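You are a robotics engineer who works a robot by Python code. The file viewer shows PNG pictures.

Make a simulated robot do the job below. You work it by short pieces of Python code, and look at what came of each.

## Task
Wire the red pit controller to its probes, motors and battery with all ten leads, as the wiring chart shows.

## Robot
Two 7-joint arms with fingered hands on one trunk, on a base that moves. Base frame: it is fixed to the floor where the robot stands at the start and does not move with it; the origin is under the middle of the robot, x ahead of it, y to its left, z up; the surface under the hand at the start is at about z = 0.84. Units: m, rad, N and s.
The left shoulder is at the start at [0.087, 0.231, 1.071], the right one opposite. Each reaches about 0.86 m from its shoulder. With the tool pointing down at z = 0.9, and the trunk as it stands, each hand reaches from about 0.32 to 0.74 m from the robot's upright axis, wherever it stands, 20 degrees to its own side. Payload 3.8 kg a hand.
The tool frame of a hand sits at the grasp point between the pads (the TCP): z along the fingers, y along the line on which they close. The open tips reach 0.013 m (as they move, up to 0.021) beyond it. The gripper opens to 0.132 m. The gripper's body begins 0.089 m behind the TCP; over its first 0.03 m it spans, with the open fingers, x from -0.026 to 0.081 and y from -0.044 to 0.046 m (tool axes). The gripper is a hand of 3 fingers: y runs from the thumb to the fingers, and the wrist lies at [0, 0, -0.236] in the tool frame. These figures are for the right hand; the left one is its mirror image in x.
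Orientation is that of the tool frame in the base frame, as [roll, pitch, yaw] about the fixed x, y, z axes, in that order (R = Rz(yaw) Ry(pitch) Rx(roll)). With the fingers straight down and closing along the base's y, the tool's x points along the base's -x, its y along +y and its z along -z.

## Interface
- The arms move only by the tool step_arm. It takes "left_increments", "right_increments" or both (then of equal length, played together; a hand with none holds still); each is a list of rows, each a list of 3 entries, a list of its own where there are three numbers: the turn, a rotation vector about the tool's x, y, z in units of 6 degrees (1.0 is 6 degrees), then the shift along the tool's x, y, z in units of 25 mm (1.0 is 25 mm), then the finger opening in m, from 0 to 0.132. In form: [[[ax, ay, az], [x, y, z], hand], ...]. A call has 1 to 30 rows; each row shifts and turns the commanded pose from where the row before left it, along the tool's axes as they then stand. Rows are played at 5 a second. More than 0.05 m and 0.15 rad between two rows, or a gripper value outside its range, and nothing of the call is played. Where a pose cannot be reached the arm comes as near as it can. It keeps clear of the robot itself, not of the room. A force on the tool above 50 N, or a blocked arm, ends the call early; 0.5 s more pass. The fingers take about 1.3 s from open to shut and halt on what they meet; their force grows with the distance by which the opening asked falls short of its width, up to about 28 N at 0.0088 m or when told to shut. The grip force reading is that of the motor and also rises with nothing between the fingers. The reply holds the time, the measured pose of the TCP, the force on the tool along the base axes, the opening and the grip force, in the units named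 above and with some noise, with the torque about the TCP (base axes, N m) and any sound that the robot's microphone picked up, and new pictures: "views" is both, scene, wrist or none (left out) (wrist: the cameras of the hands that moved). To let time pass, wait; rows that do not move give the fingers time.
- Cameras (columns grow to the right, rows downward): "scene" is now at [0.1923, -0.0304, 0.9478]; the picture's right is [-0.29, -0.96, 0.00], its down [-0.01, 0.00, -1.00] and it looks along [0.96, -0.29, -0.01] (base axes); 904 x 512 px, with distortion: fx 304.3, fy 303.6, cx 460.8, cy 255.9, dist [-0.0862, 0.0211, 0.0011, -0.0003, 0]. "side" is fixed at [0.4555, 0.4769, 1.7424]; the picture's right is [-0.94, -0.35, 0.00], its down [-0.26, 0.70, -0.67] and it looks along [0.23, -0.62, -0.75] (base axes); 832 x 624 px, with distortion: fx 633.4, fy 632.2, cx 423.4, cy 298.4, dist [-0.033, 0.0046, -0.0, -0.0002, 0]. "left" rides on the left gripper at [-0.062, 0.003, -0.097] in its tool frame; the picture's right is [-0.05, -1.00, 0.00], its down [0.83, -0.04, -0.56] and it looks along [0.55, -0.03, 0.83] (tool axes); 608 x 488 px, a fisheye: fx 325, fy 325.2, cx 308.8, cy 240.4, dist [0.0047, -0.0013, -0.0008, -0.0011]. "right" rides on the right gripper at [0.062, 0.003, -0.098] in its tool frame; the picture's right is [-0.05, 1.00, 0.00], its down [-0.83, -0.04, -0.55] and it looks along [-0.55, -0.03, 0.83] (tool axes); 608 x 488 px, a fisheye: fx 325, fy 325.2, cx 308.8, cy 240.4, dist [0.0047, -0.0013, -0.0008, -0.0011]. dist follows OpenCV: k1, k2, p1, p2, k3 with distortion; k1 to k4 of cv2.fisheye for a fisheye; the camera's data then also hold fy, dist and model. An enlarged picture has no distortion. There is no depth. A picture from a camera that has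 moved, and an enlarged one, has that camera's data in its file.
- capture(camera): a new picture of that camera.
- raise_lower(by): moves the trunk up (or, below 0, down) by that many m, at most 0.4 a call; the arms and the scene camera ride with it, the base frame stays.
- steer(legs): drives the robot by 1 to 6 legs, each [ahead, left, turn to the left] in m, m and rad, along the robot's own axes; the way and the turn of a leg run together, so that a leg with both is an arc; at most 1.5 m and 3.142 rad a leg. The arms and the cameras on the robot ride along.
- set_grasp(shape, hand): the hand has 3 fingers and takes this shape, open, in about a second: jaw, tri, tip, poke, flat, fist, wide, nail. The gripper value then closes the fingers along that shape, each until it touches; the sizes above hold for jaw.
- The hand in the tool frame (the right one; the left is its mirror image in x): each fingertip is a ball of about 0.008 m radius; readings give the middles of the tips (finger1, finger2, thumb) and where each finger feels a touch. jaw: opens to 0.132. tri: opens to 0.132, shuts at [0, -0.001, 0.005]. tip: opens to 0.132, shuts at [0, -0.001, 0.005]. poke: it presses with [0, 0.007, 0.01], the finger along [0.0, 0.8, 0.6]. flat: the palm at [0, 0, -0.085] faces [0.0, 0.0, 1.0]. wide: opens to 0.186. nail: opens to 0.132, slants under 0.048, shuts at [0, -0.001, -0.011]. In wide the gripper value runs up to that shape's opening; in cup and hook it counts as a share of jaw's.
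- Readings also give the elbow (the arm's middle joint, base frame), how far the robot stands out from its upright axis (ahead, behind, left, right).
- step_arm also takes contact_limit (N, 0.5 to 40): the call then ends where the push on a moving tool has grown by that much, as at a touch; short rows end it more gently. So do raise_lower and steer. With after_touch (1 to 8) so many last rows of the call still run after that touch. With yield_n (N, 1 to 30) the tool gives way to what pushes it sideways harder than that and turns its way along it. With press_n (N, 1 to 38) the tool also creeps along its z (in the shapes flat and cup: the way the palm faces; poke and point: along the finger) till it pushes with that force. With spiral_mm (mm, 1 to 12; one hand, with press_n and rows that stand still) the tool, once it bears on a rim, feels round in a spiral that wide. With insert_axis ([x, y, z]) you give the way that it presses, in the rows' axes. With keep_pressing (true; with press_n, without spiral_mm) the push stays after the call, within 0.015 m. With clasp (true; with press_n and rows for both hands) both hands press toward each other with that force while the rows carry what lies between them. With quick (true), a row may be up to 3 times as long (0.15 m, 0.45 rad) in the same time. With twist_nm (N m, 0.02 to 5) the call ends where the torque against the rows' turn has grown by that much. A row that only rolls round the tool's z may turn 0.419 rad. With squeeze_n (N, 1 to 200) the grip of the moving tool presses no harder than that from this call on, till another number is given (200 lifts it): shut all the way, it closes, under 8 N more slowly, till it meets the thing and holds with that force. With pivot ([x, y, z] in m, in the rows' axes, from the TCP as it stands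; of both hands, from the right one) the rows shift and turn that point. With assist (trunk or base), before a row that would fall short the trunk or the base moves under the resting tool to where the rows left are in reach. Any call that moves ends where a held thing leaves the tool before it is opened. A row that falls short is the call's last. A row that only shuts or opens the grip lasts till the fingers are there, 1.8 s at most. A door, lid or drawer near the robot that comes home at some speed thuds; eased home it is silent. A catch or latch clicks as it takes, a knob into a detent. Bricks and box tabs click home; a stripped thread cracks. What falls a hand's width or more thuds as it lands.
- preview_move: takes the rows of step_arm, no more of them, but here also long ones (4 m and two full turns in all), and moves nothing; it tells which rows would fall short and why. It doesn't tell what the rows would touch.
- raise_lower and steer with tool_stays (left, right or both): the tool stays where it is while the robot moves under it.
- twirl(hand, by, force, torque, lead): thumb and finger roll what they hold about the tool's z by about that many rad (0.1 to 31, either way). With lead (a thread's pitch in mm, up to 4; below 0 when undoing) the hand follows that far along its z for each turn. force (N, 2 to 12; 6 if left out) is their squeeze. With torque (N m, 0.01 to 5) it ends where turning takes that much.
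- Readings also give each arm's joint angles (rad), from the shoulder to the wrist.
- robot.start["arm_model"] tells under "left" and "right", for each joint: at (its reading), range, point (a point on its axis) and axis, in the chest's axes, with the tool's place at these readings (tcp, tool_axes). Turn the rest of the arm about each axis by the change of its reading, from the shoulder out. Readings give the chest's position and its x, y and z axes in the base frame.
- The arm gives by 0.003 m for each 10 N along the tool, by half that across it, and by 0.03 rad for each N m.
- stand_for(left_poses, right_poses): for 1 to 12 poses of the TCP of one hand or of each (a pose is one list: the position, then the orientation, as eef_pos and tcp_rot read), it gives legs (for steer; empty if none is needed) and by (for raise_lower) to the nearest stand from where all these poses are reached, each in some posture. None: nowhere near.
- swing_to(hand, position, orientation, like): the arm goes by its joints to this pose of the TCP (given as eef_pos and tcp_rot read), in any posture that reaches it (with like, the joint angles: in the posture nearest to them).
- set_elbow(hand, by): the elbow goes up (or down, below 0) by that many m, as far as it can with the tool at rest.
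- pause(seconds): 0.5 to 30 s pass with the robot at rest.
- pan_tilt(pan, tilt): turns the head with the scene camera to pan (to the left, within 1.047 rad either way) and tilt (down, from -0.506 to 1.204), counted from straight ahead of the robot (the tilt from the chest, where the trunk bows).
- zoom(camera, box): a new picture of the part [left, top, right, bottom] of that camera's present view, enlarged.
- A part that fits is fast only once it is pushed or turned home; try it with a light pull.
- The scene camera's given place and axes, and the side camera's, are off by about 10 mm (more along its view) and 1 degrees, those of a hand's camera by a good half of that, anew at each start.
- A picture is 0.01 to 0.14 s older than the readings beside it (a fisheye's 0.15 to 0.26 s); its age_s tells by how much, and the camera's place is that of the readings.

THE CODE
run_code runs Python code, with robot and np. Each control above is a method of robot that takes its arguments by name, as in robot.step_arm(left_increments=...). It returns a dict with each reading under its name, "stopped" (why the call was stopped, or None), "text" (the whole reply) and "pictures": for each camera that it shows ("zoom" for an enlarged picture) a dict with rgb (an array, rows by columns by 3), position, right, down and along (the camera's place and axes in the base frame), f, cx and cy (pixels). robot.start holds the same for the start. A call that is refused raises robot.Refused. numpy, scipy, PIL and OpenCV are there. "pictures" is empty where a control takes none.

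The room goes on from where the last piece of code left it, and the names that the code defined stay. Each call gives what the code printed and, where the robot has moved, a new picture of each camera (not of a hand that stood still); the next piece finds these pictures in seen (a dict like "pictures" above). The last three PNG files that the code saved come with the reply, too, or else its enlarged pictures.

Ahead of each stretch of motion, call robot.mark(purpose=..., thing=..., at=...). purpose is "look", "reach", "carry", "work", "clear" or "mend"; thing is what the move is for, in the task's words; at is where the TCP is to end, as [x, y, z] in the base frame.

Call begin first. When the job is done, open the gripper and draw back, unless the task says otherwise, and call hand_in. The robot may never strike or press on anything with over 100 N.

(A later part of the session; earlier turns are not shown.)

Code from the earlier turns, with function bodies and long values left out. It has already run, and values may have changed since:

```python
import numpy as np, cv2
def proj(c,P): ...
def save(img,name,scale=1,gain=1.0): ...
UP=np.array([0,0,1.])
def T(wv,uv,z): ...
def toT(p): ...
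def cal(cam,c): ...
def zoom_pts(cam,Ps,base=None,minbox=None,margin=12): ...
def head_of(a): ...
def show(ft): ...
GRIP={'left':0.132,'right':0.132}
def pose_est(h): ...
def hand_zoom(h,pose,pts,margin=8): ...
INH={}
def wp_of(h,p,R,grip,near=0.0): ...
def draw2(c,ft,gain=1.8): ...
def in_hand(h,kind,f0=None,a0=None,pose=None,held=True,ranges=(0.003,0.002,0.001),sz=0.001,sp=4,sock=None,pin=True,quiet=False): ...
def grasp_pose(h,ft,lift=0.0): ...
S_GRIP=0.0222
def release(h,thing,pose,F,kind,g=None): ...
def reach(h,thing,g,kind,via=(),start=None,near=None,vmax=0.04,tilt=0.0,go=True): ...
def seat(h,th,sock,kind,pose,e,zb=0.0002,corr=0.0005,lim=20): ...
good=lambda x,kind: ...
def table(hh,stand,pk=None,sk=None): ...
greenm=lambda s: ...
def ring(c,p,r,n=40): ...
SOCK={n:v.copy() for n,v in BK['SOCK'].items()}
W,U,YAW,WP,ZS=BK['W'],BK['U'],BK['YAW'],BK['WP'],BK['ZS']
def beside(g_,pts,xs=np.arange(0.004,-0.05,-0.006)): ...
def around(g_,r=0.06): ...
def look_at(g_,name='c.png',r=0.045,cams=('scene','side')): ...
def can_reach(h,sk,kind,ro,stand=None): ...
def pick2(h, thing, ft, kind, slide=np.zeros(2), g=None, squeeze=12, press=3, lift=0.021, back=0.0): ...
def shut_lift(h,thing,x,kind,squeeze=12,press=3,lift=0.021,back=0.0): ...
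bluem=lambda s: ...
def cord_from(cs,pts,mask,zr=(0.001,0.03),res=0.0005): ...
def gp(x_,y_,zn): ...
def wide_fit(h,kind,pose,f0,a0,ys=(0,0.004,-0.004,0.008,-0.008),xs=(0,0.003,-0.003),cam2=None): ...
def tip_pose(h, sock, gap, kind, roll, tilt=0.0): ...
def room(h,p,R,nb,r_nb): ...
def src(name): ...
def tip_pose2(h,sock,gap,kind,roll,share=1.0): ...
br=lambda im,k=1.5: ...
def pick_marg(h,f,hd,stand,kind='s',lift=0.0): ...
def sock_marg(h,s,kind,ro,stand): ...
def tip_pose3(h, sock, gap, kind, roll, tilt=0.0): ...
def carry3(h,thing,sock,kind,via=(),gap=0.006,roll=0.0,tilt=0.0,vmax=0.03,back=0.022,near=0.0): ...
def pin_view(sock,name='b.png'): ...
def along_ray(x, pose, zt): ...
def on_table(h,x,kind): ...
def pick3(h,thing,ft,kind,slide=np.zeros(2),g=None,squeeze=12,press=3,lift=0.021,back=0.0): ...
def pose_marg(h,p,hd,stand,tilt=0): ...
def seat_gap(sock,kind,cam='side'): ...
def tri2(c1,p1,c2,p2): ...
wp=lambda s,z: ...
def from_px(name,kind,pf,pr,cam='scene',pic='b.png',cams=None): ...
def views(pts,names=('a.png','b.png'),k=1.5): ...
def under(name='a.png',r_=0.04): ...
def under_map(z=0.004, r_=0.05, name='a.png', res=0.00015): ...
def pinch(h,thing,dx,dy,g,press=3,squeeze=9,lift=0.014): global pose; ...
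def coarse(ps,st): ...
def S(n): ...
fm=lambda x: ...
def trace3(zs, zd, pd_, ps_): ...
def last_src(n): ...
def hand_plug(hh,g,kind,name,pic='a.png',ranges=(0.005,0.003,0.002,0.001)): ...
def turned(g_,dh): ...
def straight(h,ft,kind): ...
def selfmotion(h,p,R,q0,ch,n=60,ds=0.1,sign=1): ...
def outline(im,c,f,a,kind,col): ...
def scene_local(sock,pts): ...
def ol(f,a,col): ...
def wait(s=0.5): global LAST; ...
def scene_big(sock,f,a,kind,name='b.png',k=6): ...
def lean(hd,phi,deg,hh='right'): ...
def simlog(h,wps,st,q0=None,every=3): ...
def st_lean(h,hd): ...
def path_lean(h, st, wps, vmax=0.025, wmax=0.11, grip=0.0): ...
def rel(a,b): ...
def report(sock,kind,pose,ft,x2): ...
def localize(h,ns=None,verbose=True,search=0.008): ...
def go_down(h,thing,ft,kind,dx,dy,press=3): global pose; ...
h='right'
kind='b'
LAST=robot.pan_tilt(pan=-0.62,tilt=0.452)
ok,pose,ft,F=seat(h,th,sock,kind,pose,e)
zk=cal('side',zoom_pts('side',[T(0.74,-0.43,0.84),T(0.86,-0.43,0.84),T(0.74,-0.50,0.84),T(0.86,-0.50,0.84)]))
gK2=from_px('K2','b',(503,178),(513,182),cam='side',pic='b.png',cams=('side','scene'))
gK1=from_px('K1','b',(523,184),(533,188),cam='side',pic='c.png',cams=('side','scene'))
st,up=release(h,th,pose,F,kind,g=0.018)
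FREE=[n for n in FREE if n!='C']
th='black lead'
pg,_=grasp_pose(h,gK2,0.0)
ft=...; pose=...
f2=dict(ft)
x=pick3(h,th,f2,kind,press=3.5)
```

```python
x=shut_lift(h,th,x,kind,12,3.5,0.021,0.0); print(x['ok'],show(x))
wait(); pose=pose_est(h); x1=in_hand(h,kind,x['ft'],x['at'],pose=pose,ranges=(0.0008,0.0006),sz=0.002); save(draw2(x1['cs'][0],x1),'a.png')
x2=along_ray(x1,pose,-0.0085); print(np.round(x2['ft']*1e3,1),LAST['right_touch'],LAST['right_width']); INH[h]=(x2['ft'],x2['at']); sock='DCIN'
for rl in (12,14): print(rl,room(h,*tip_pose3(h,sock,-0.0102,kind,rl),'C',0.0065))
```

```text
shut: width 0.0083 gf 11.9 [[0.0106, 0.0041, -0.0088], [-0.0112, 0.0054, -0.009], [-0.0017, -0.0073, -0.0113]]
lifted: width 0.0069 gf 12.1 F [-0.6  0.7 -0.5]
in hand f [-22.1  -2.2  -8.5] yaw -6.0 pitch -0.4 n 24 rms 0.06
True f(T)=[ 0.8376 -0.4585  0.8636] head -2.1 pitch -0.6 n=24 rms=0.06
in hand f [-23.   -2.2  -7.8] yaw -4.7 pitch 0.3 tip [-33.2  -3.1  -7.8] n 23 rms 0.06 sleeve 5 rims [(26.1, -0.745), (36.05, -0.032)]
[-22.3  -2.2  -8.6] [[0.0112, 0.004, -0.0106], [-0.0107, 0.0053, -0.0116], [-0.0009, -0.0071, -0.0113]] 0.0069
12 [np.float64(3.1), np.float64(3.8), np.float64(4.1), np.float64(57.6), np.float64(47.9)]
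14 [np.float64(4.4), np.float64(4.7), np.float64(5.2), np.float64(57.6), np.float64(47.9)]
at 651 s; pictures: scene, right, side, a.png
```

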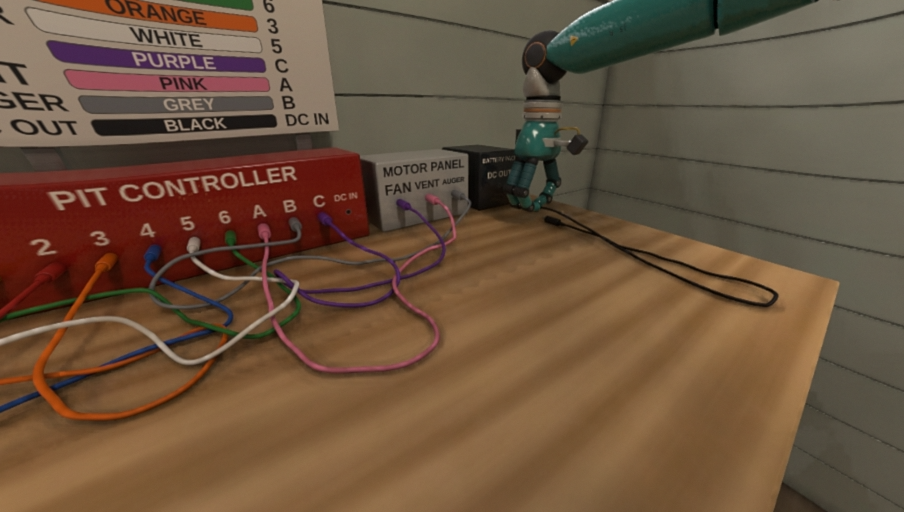

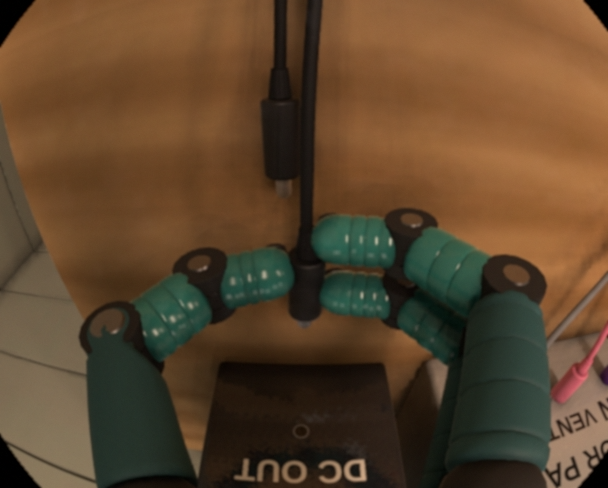

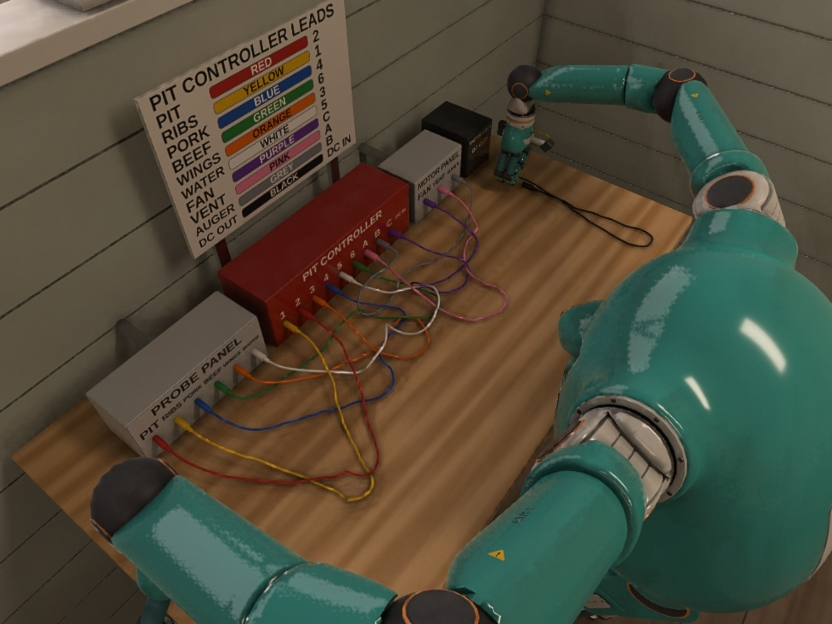

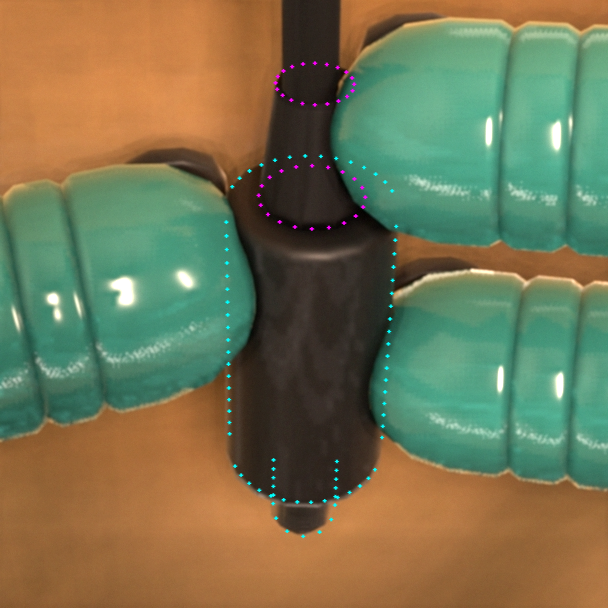

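```python
roll=14.0
p_,R_=tip_pose3(h,sock,0.0075,kind,roll,0.0); e_=wp_of(h,p_,R_,0.0); print(e_[1:])
via=[(T(0.80,-0.44,0.93),5,0,0.0),(T(0.775,-0.31,1.01),10,0,0.0,e_[4]*0.4),(T(0.80,-0.18,0.96),7,0,0.0,e_[4]*0.9)]
out=carry3(h,th,sock,kind,via=via,roll=roll,tilt=0.0,gap=0.0075,vmax=0.03)
if out:
    pose,ft,e=out; report(sock,kind,pose,ft,x2)
```

```text
(np.float64(4.9462271767030614), np.float64(1.2315120495239862), 0.0, array([-0.2434,  0.0006,  0.0052]))
18 every row is in reach | sim (np.float64(0.0), np.float64(0.43))
t=655.0 right T=[ 0.8678 -0.166   0.8777] head 5.4 tilt 1.1 roll [-14.    0.    0.3] F(w,u,z)=[ 0.1 -0.3 -0.3] width 0.0069 gf 12.1 q=[ 1.51  0.94 -1.18  1.29 -1.45  1.36  2.12] stop=None
   > left_mean force: [-0.13, 0.11, -0.18]
   > right_mean force: [0.05, -0.05, 0.0]
   > right_touch: [[0.0103, 0.0042, -0.0101], [-0.0109, 0.0046, -0.0108], [-0.0015, -0.0071, -0.0113]]
   > right joints allow a turn about the tool's z of: [0.873, -5.061]
   > stops so far: 1
localize ['DCIN'] shift [0.6 0.4 0.8] res 0.0
in hand f [-22.5  -2.3  -8.4] yaw -5.1 pitch 0.7 tip [-32.6  -3.2  -8.6] n 25 rms 0.08 sleeve 5 rims [(26.15, -0.767), (36.1, -0.026)]
tip - socket (w,u,z) mm [-8.  -0.3  1.5] face gap 18.2 head -0.1 pitch 0.5
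with the table fit [-8.3 -0.2  1.6]
scene off [-2.8 -0.6] px per mm (w,u,z) [[-8.0, -6.0], [-24.9, 4.4], [-3.9, -24.1]]
at 660 s; pictures: scene, right, side, a.png, b.png
```

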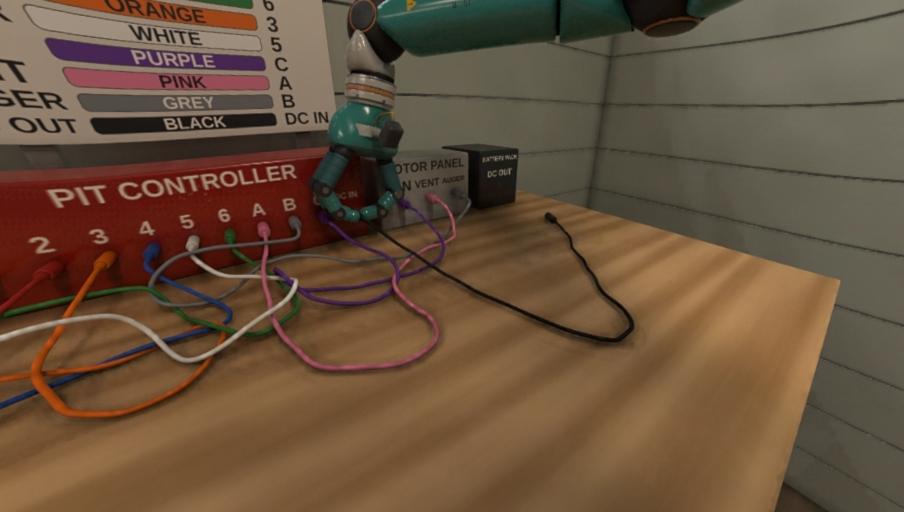

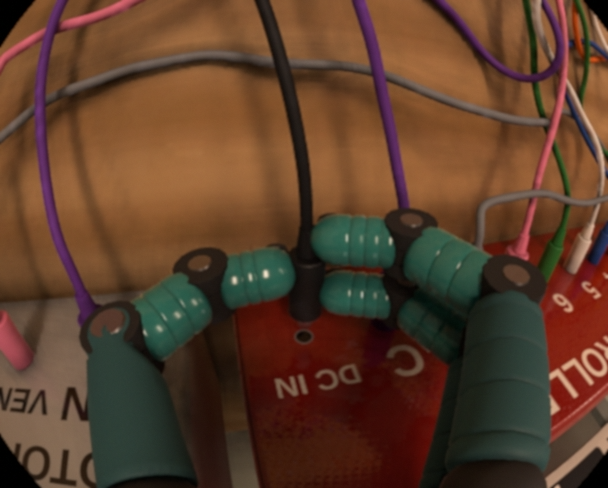

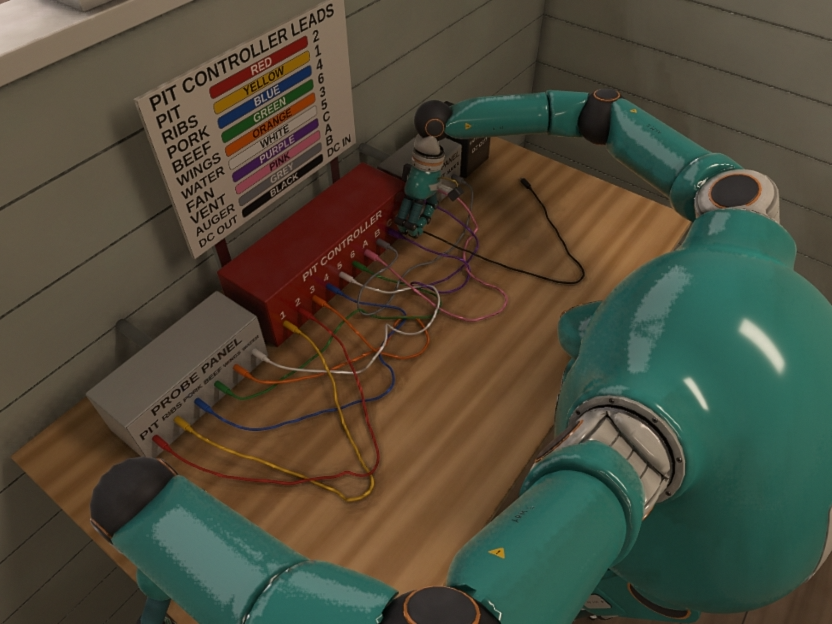

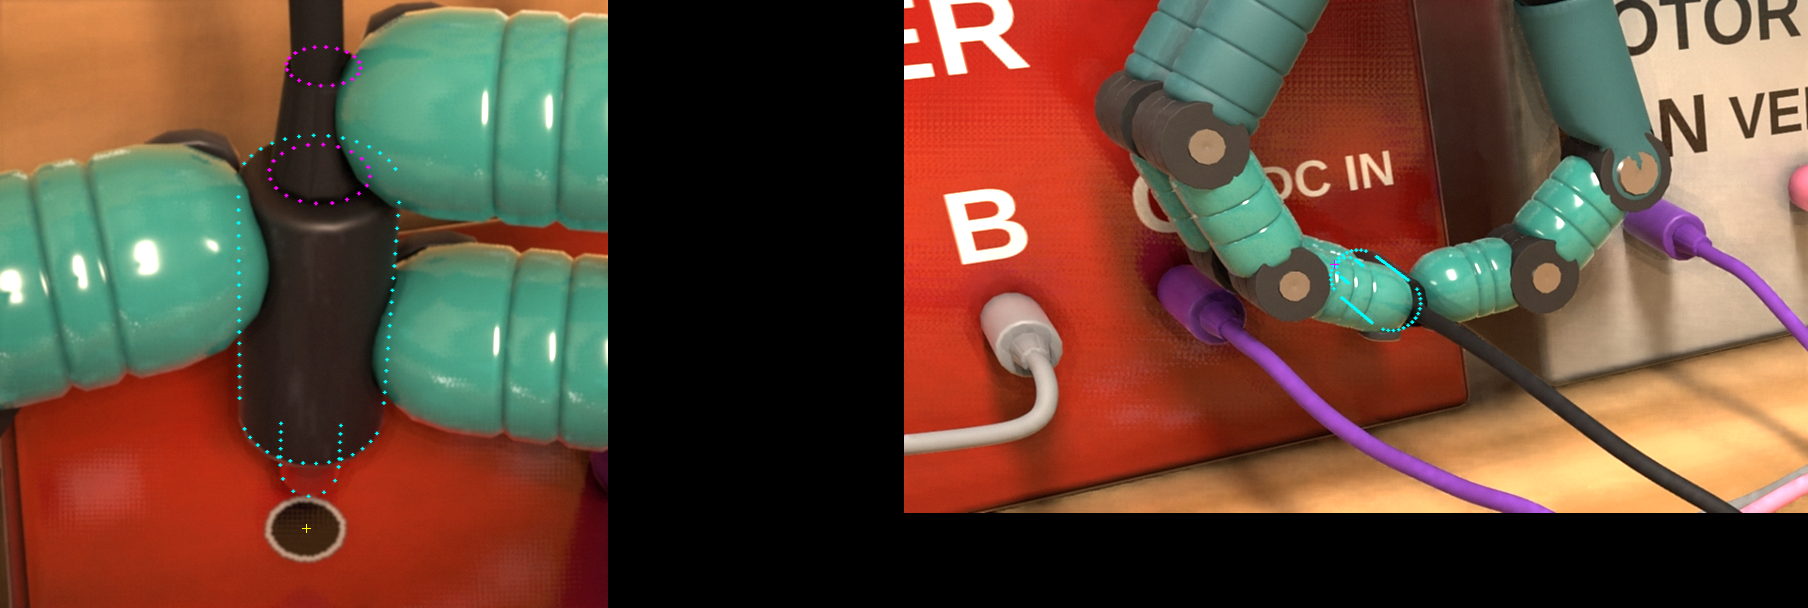

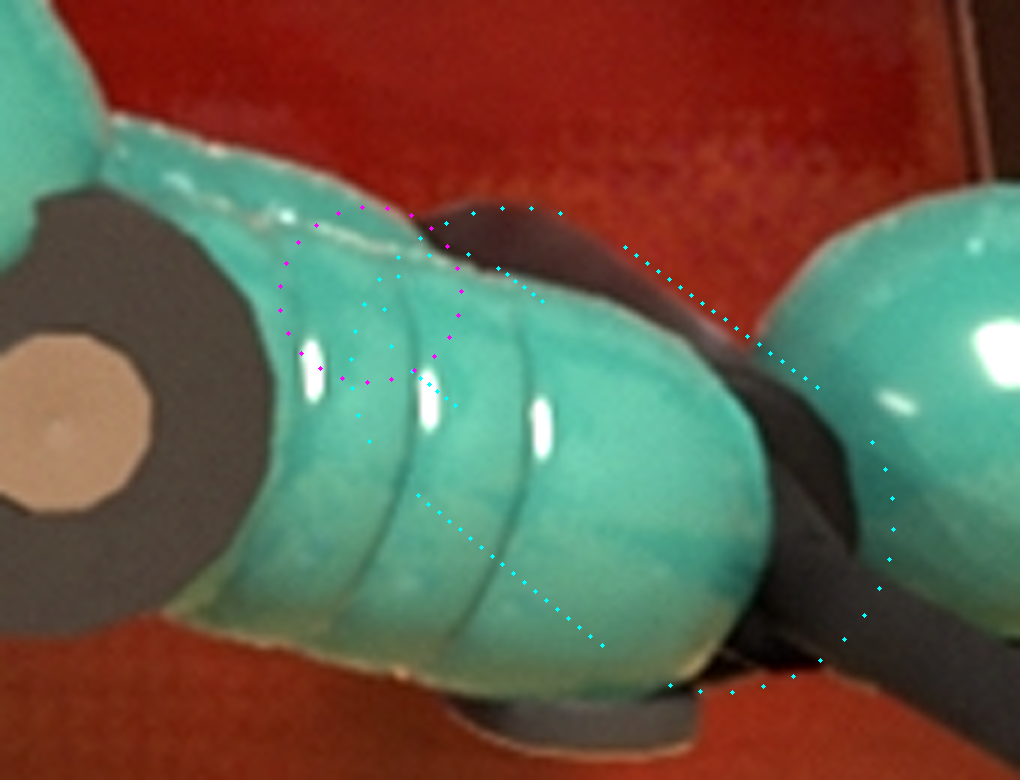

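```python
e=np.array([-0.0078,-0.0002,0.0015])
ok,pose,ft,F=seat(h,th,sock,kind,pose,e)
```

```text
entered: F [-5.7 -0.9  1.7] tq [ 0.05 -0.04 -0.01] gf 21.4 [] 
localize [] shift [0. 0. 0.] res 0.0
(last shift kept)
in hand f [-21.9  -2.2  -8.9] yaw -5.3 pitch 2.0 tip [-32.   -3.2  -9.2] n 16 rms 0.13 sleeve 5 rims [(26.2, -0.727), (36.1, -0.026)]
tip - socket (w,u,z) mm [3.2 0.3 0.1] face gap 7.0 head -0.5 pitch 1.6
pushed: F [-8.  -2.1  2.2] tq [ 0.01 -0.08 -0.07] gf 22.2 ['heard: snap'] stopped in row 9 (right hand): the force on the tool changed [[0.0109, 0.0032, -0.0101], [-0.0112, 0.0053, -0.0105], [-0.0007, -0.0067, -0.0117]]
localize [] shift [0. 0. 0.] res 0.0
(last shift kept)
in hand f [-21.5  -2.3  -8.2] yaw -5.1 pitch 3.4 tip [-31.6  -3.2  -8.8] n 14 rms 0.06 sleeve 5 rims [(26.15, -0.761), (36.1, -0.026)]
tip - socket (w,u,z) mm [10.5  0.2  0.7] face gap -0.4 head -0.7 pitch 3.2
pull F [ 2.8 -1.7  0.2] gap 0.7 []
HOLDS
at 665 s; pictures: scene, right, side, a.png
```

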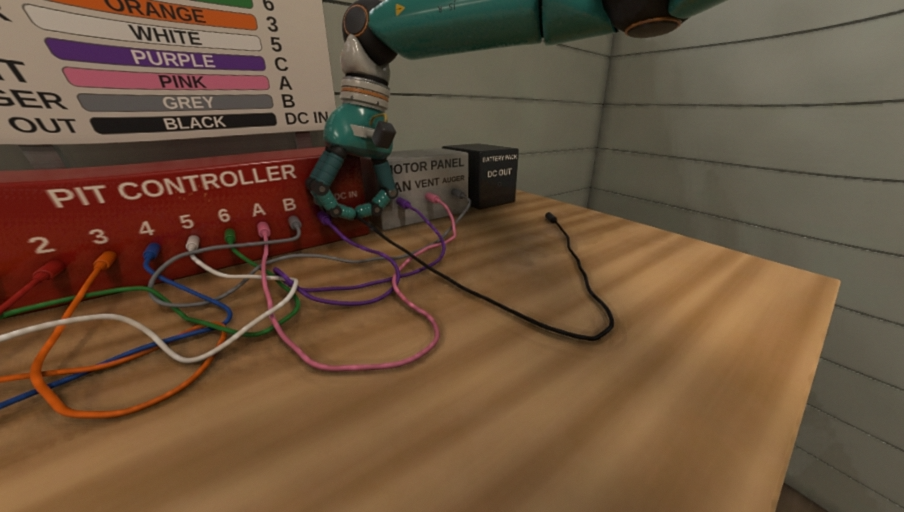

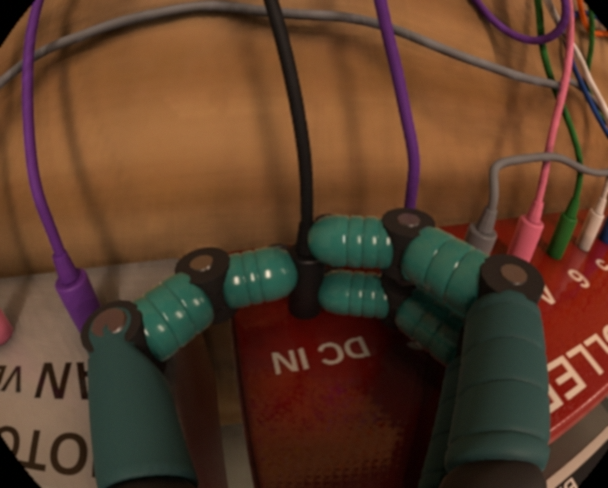

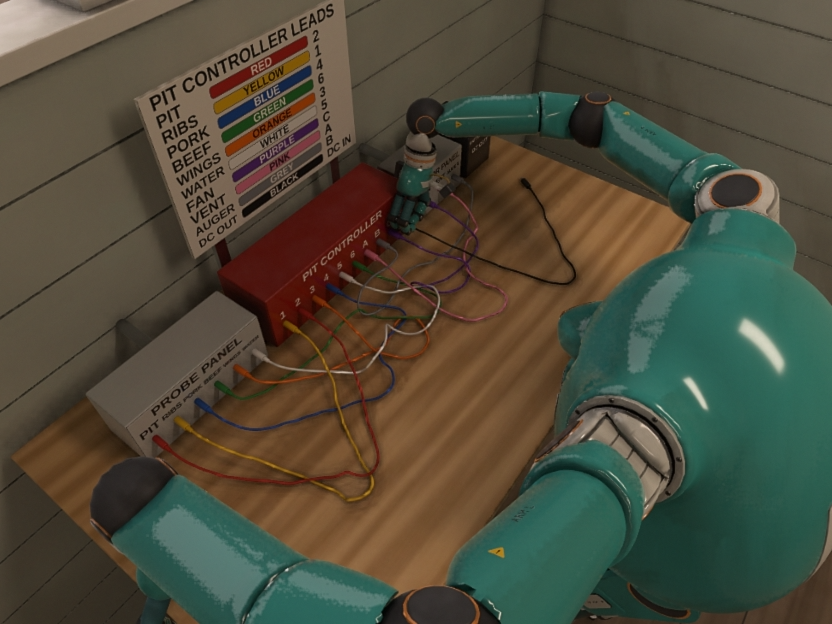

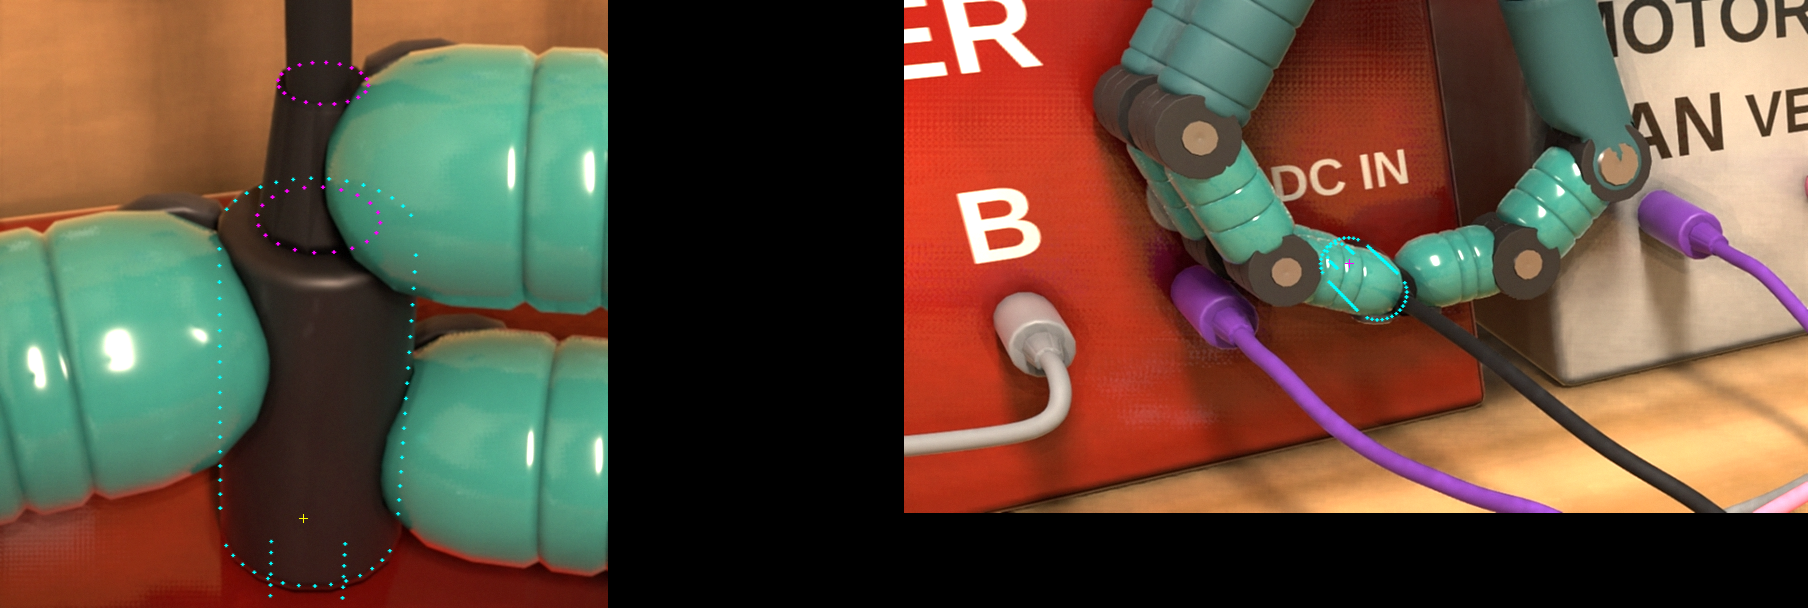

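```python
gK1=from_px('K1','b',(524,180),(529,187),cam='side',pic='b.png',cams=('side','scene'))
hdp=head_of(gK1['a'])[0]; print(hdp,pick_marg(h,gK1['f'],hdp,(0.289,0.017,0),'b'))
st,up=release(h,th,pose,F,kind,g=0.018); FREE=[n for n in FREE if n!='DCIN']
pg,_=grasp_pose(h,gK1,0.0)
ft=reach(h,th,gK1,kind,via=[up,(T(0.83,-0.20,0.95),3,0,0.024,st[4]*0.6),(T(0.79,-0.35,0.955),(hdp+8)*0.6,0,0.024),(pg+UP*0.06+U*0.015,hdp+5.5,0,0.024)],start=st,near=0)
if ft is not None:
    wait(); pose=pose_est(h); ft=in_hand(h,kind,ft['ft'],ft['at'],pose,held=False,ranges=(0.003,0.002,0.001)); ft=on_table(h,ft,kind); print(seat_gap('DCIN','b')[:3],seat_gap('C','b')[:3])
```

```text
K1 f(T)=[ 0.7967 -0.4803  0.8465] head -31.4 pitch -0.3 n=109 rms=0.10
-31.380832346612475 0.76
released, width 0.0168 [] None
12 every row is in reach | sim (np.float64(0.0), np.float64(0.52))
t=669.0 right T=[ 0.7791 -0.4674  0.8494] head -26.1 tilt -0.1 roll [-0.1 -0.  -0. ] F(w,u,z)=[-0.6 -0.4  0. ] width 0.0227 gf 0.1 q=[ 1.29  1.48 -1.25  1.41 -1.45  1.28  2.25] stop=None
   > right joints allow a turn about the tool's z of: [0.698, -5.236]
   > stops so far: 1
in hand f [-22.7  -1.7  11.7] yaw -4.4 pitch 0.2 tip [-32.8  -2.5  11.7] n 59 rms 0.08 sleeve 10 rims [(26.2, -0.868), (36.05, -0.049)]
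f(T)=[ 0.7992 -0.4789  0.8371] head -30.5 pitch 0.2 n=59 rms=0.08
in hand f [-23.   -2.8   3.9] yaw -4.5 pitch 0.7 tip [-33.2  -3.6   3.8] n 57 rms 0.04 sleeve 10 rims [(26.15, -0.832), (36.15, -0.05)]
on table: f [-21.7  -2.7   2.3]
(array([-2.6, -0.3, -0.1]), 0.08, 50) (array([-2.8, -0.6,  0. ]), 0.02, 50)
at 669 s; pictures: scene, right, side, b.png, a.png
```

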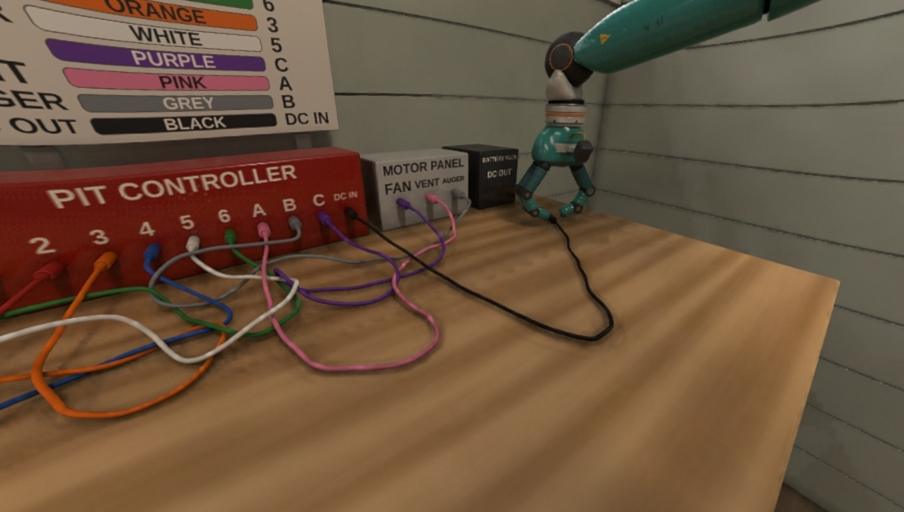

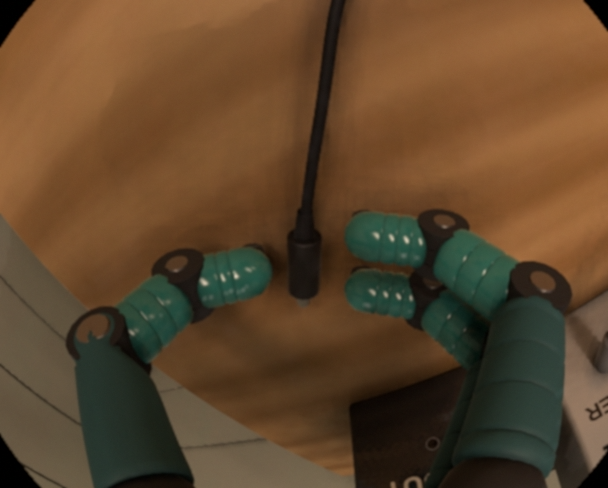

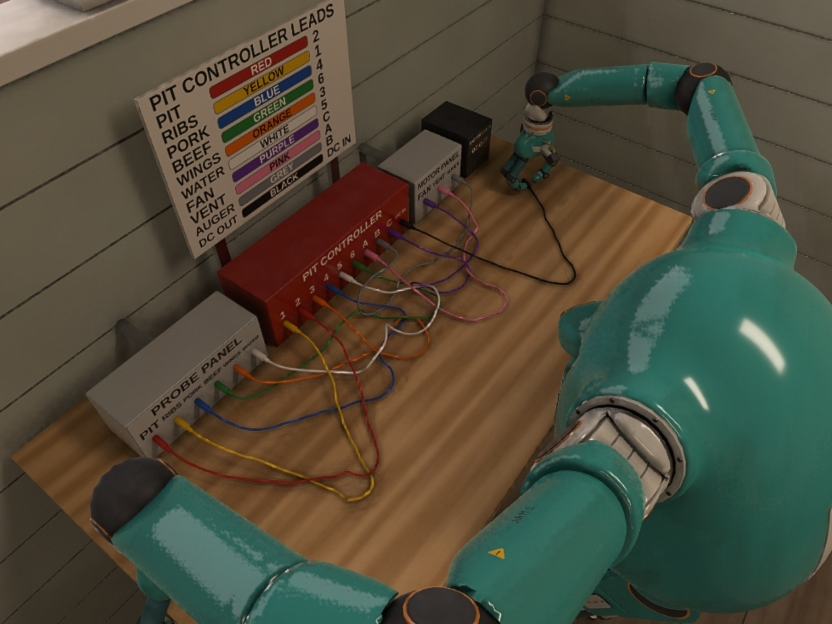

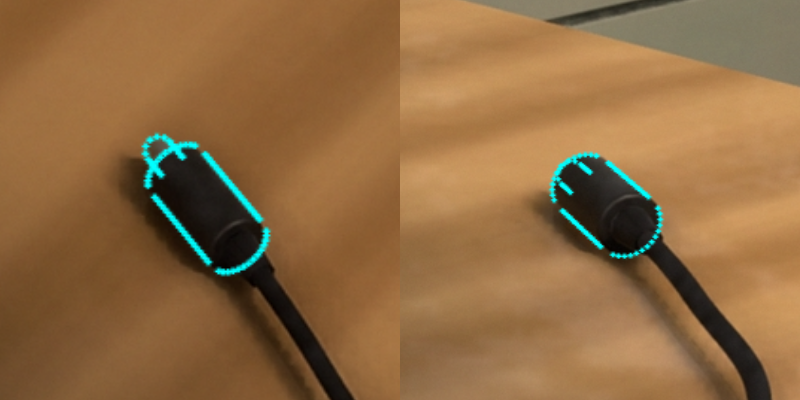

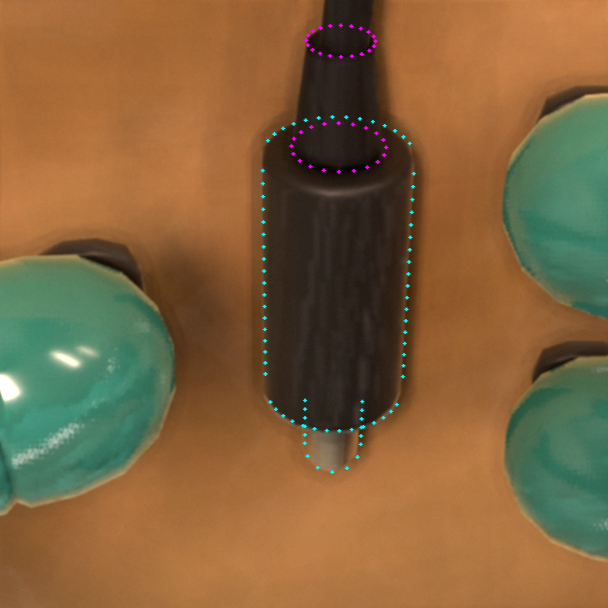

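```python
f2=dict(ft); f2['ft']=ft['ft']+np.array([-0.0005,0,0.0008])
x=pick3(h,th,f2,kind,press=3.5); print(x['ok'],show(x))
tc=LAST.get('right_touch')
if not x['ok'] and GRIP[h]>0 and tc and all(t is not None and abs(t[2]+0.003)<0.001 for t in tc) and abs(abs(x['ft'][0])-S_GRIP)<0.0015:
    x=shut_lift(h,th,x,kind,12,3.5,0.021,0.0); print(x['ok'],show(x))
if GRIP[h]==0:
    wait(); pose=pose_est(h); x1=in_hand(h,kind,x['ft'],x['at'],pose=pose,ranges=(0.0008,0.0006),sz=0.002); save(draw2(x1['cs'][0],x1),'a.png')
    x2=along_ray(x1,pose,-0.0085); print(np.round(x2['ft']*1e3,1),LAST['right_touch'],LAST['right_width']); INH[h]=(x2['ft'],x2['at']); sock='DCOUT'
    print(toT(SOCK['DCOUT']),toT(SOCK['DCIN'])); pz,obs=localize(h,['DCOUT']); print([(n,round(f['score'],2)) for n,_,f in obs])
    z=hand_zoom(h,pose,[SOCK['DCOUT']+U*0.02,SOCK['DCOUT']-U*0.02]); im=br(z['rgb'],1.8).copy(); q=proj(z,SOCK['DCOUT'])[0]; cv2.drawMarker(im,(int(q[0]),int(q[1])),(255,255,0),cv2.MARKER_CROSS,9); save(im,'b.png')
```

```text
down T [ 0.7786 -0.4677  0.8372] F [-0.8  0.4  4.8] [[0.0106, 0.0165, -0.0036], [-0.0106, 0.0162, -0.0022], [-0.0004, -0.0191, -0.0034]] None
in hand f [-22.8  -3.4  -9.1] yaw -4.6 pitch -0.0 tip [-32.9  -4.2  -9.1] n 54 rms 0.03 sleeve 10 rims [(26.15, -0.826), (36.1, -0.051)]
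ahead of the grip point by 0.3 mm
shut: width 0.0088 gf 11.8 [[0.0116, 0.0061, -0.0076], [-0.0102, 0.0058, -0.0085], [-0.0013, -0.0088, -0.0102]]
lifted: width 0.0063 gf 11.6 F [ 0.6 -0.3 -0.1]
in hand f [-23.6  -3.1  -8.5] yaw -8.7 pitch 0.2 n 25 rms 0.03
True f(T)=[ 0.7982 -0.4804  0.8653] head -34.8 pitch 0.1 n=25 rms=0.03
in hand f [-24.3  -2.5  -5.8] yaw -5.8 pitch 1.7 tip [-34.4  -3.5  -6.1] n 22 rms 0.02 sleeve 5 rims [(26.15, -0.775), (36.05, -0.029)]
[-21.5  -2.3  -8.9] [[0.0099, 0.0031, -0.0065], [-0.0088, 0.0048, -0.0074], [-0.0028, -0.0063, -0.0069]] 0.0061
[ 0.9096 -0.4615  0.8848] [ 0.9096 -0.1674  0.8848]
localize ['DCOUT'] shift [0.1 0.1 0.1] res 0.0
[('DCOUT', 0.73)]
at 674 s; pictures: scene, right, side, a.png, b.png
```

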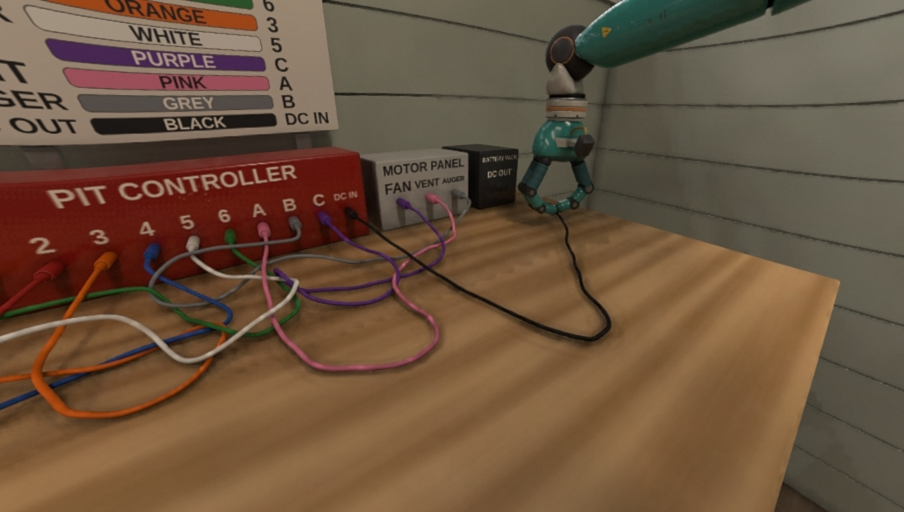

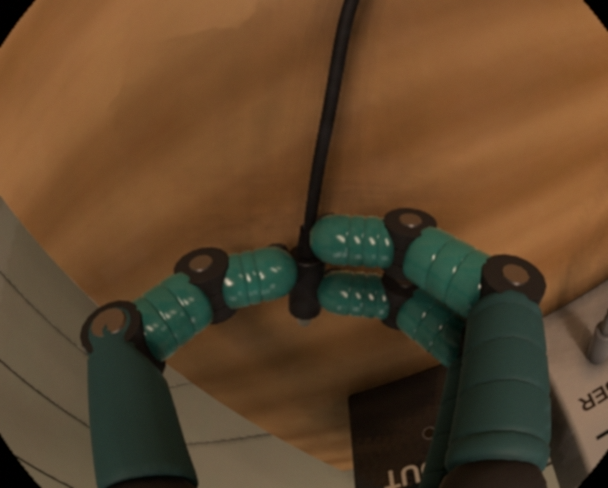

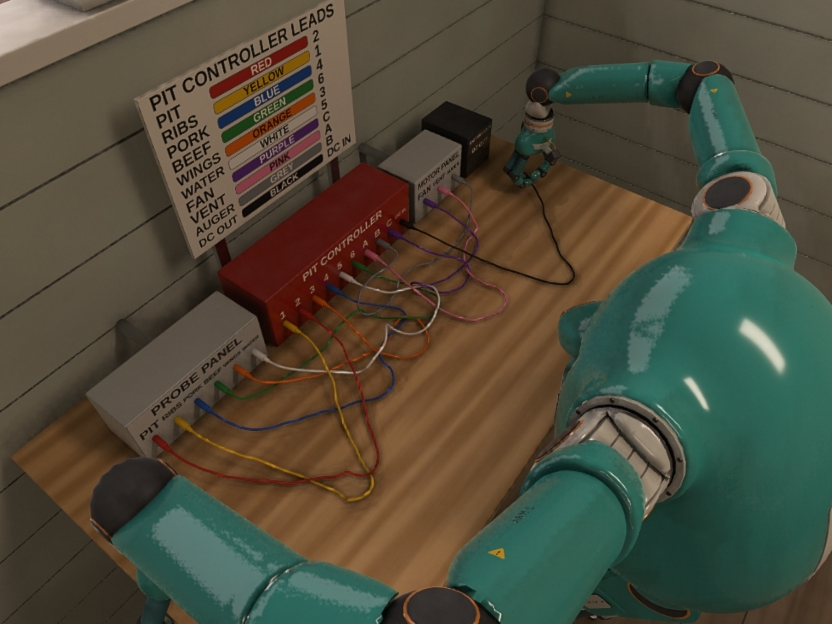

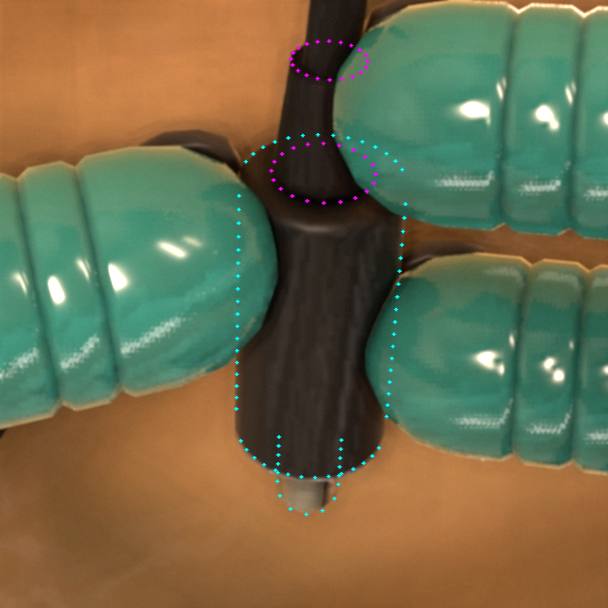

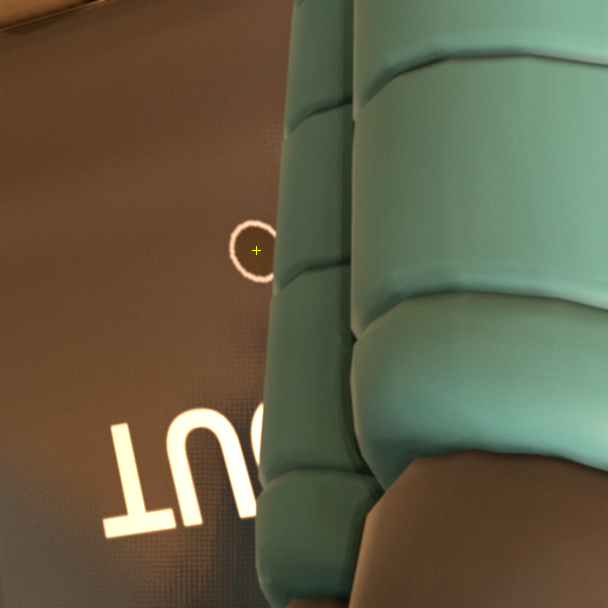

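```python
print(list(x1.keys()))
x2=along_ray(x1,pose,-0.0068); INH[h]=(x2['ft'],x2['at']); print(np.round(x2['ft']*1000,1))
p_,R_=tip_pose3(h,sock,0.0075,kind,0,0); e_=wp_of(h,p_,R_,0.0); print(np.round(toT(p_),4),e_[1:])
out=carry3(h,th,sock,kind,via=[(T(0.80,-0.465,0.89),-8,0,0.0)],roll=0,tilt=0.0,gap=0.0075)
if out:
    pose,ft,e=out; report(sock,kind,pose,ft,x2)
```

```text
['f', 'a', 'd', 'n', 'rms', 'E', 'ft', 'at', 'cs', 'sk']
[-23.1  -2.4  -7.2]
[ 0.8687 -0.4614  0.8774] (np.float64(5.800000000000367), np.float64(0.0), 0.0, array([0., 0., 0.]))
7 every row is in reach | sim (np.float64(0.0), np.float64(0.58))
t=675.6 right T=[ 0.8684 -0.4623  0.8768] head 5.9 tilt 0.1 roll [ 0.6  0.  -0. ] F(w,u,z)=[-0.5 -0.3 -1.2] width 0.0061 gf 12.2 q=[ 1.45  1.18 -1.22  0.92 -1.51  1.44  1.52] stop=None
   > left_mean force: [-0.15, -0.2, 0.1]
   > right_mean force: [-0.08, -0.5, -0.09]
   > right_touch: [[0.0092, 0.0035, -0.0066], [-0.0091, 0.0047, -0.0075], [-0.0032, -0.0065, -0.0068]]
   > right joints allow a turn about the tool's z of: [1.396, -4.538]
   > stops so far: 1
localize ['DCOUT'] shift [ 0.4 -0.2  0.4] res 0.0
in hand f [-21.1  -2.7  -8.2] yaw -12.9 pitch -0.7 tip [-31.   -5.   -8.1] n 22 rms 0.07 sleeve 0 rims [(26.15, -0.546)]
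tip - socket (w,u,z) mm [-8.7 -2.6  0.4] face gap 18.8 head -7.0 pitch -0.5
with the table fit [-6.7 -0.9 -0.2]
scene off [0. 0.] px per mm (w,u,z) [[-12.6, -3.2], [-13.3, 2.4], [1.1, -18.3]]
at 676 s; pictures: scene, right, side, a.png, b.png
```

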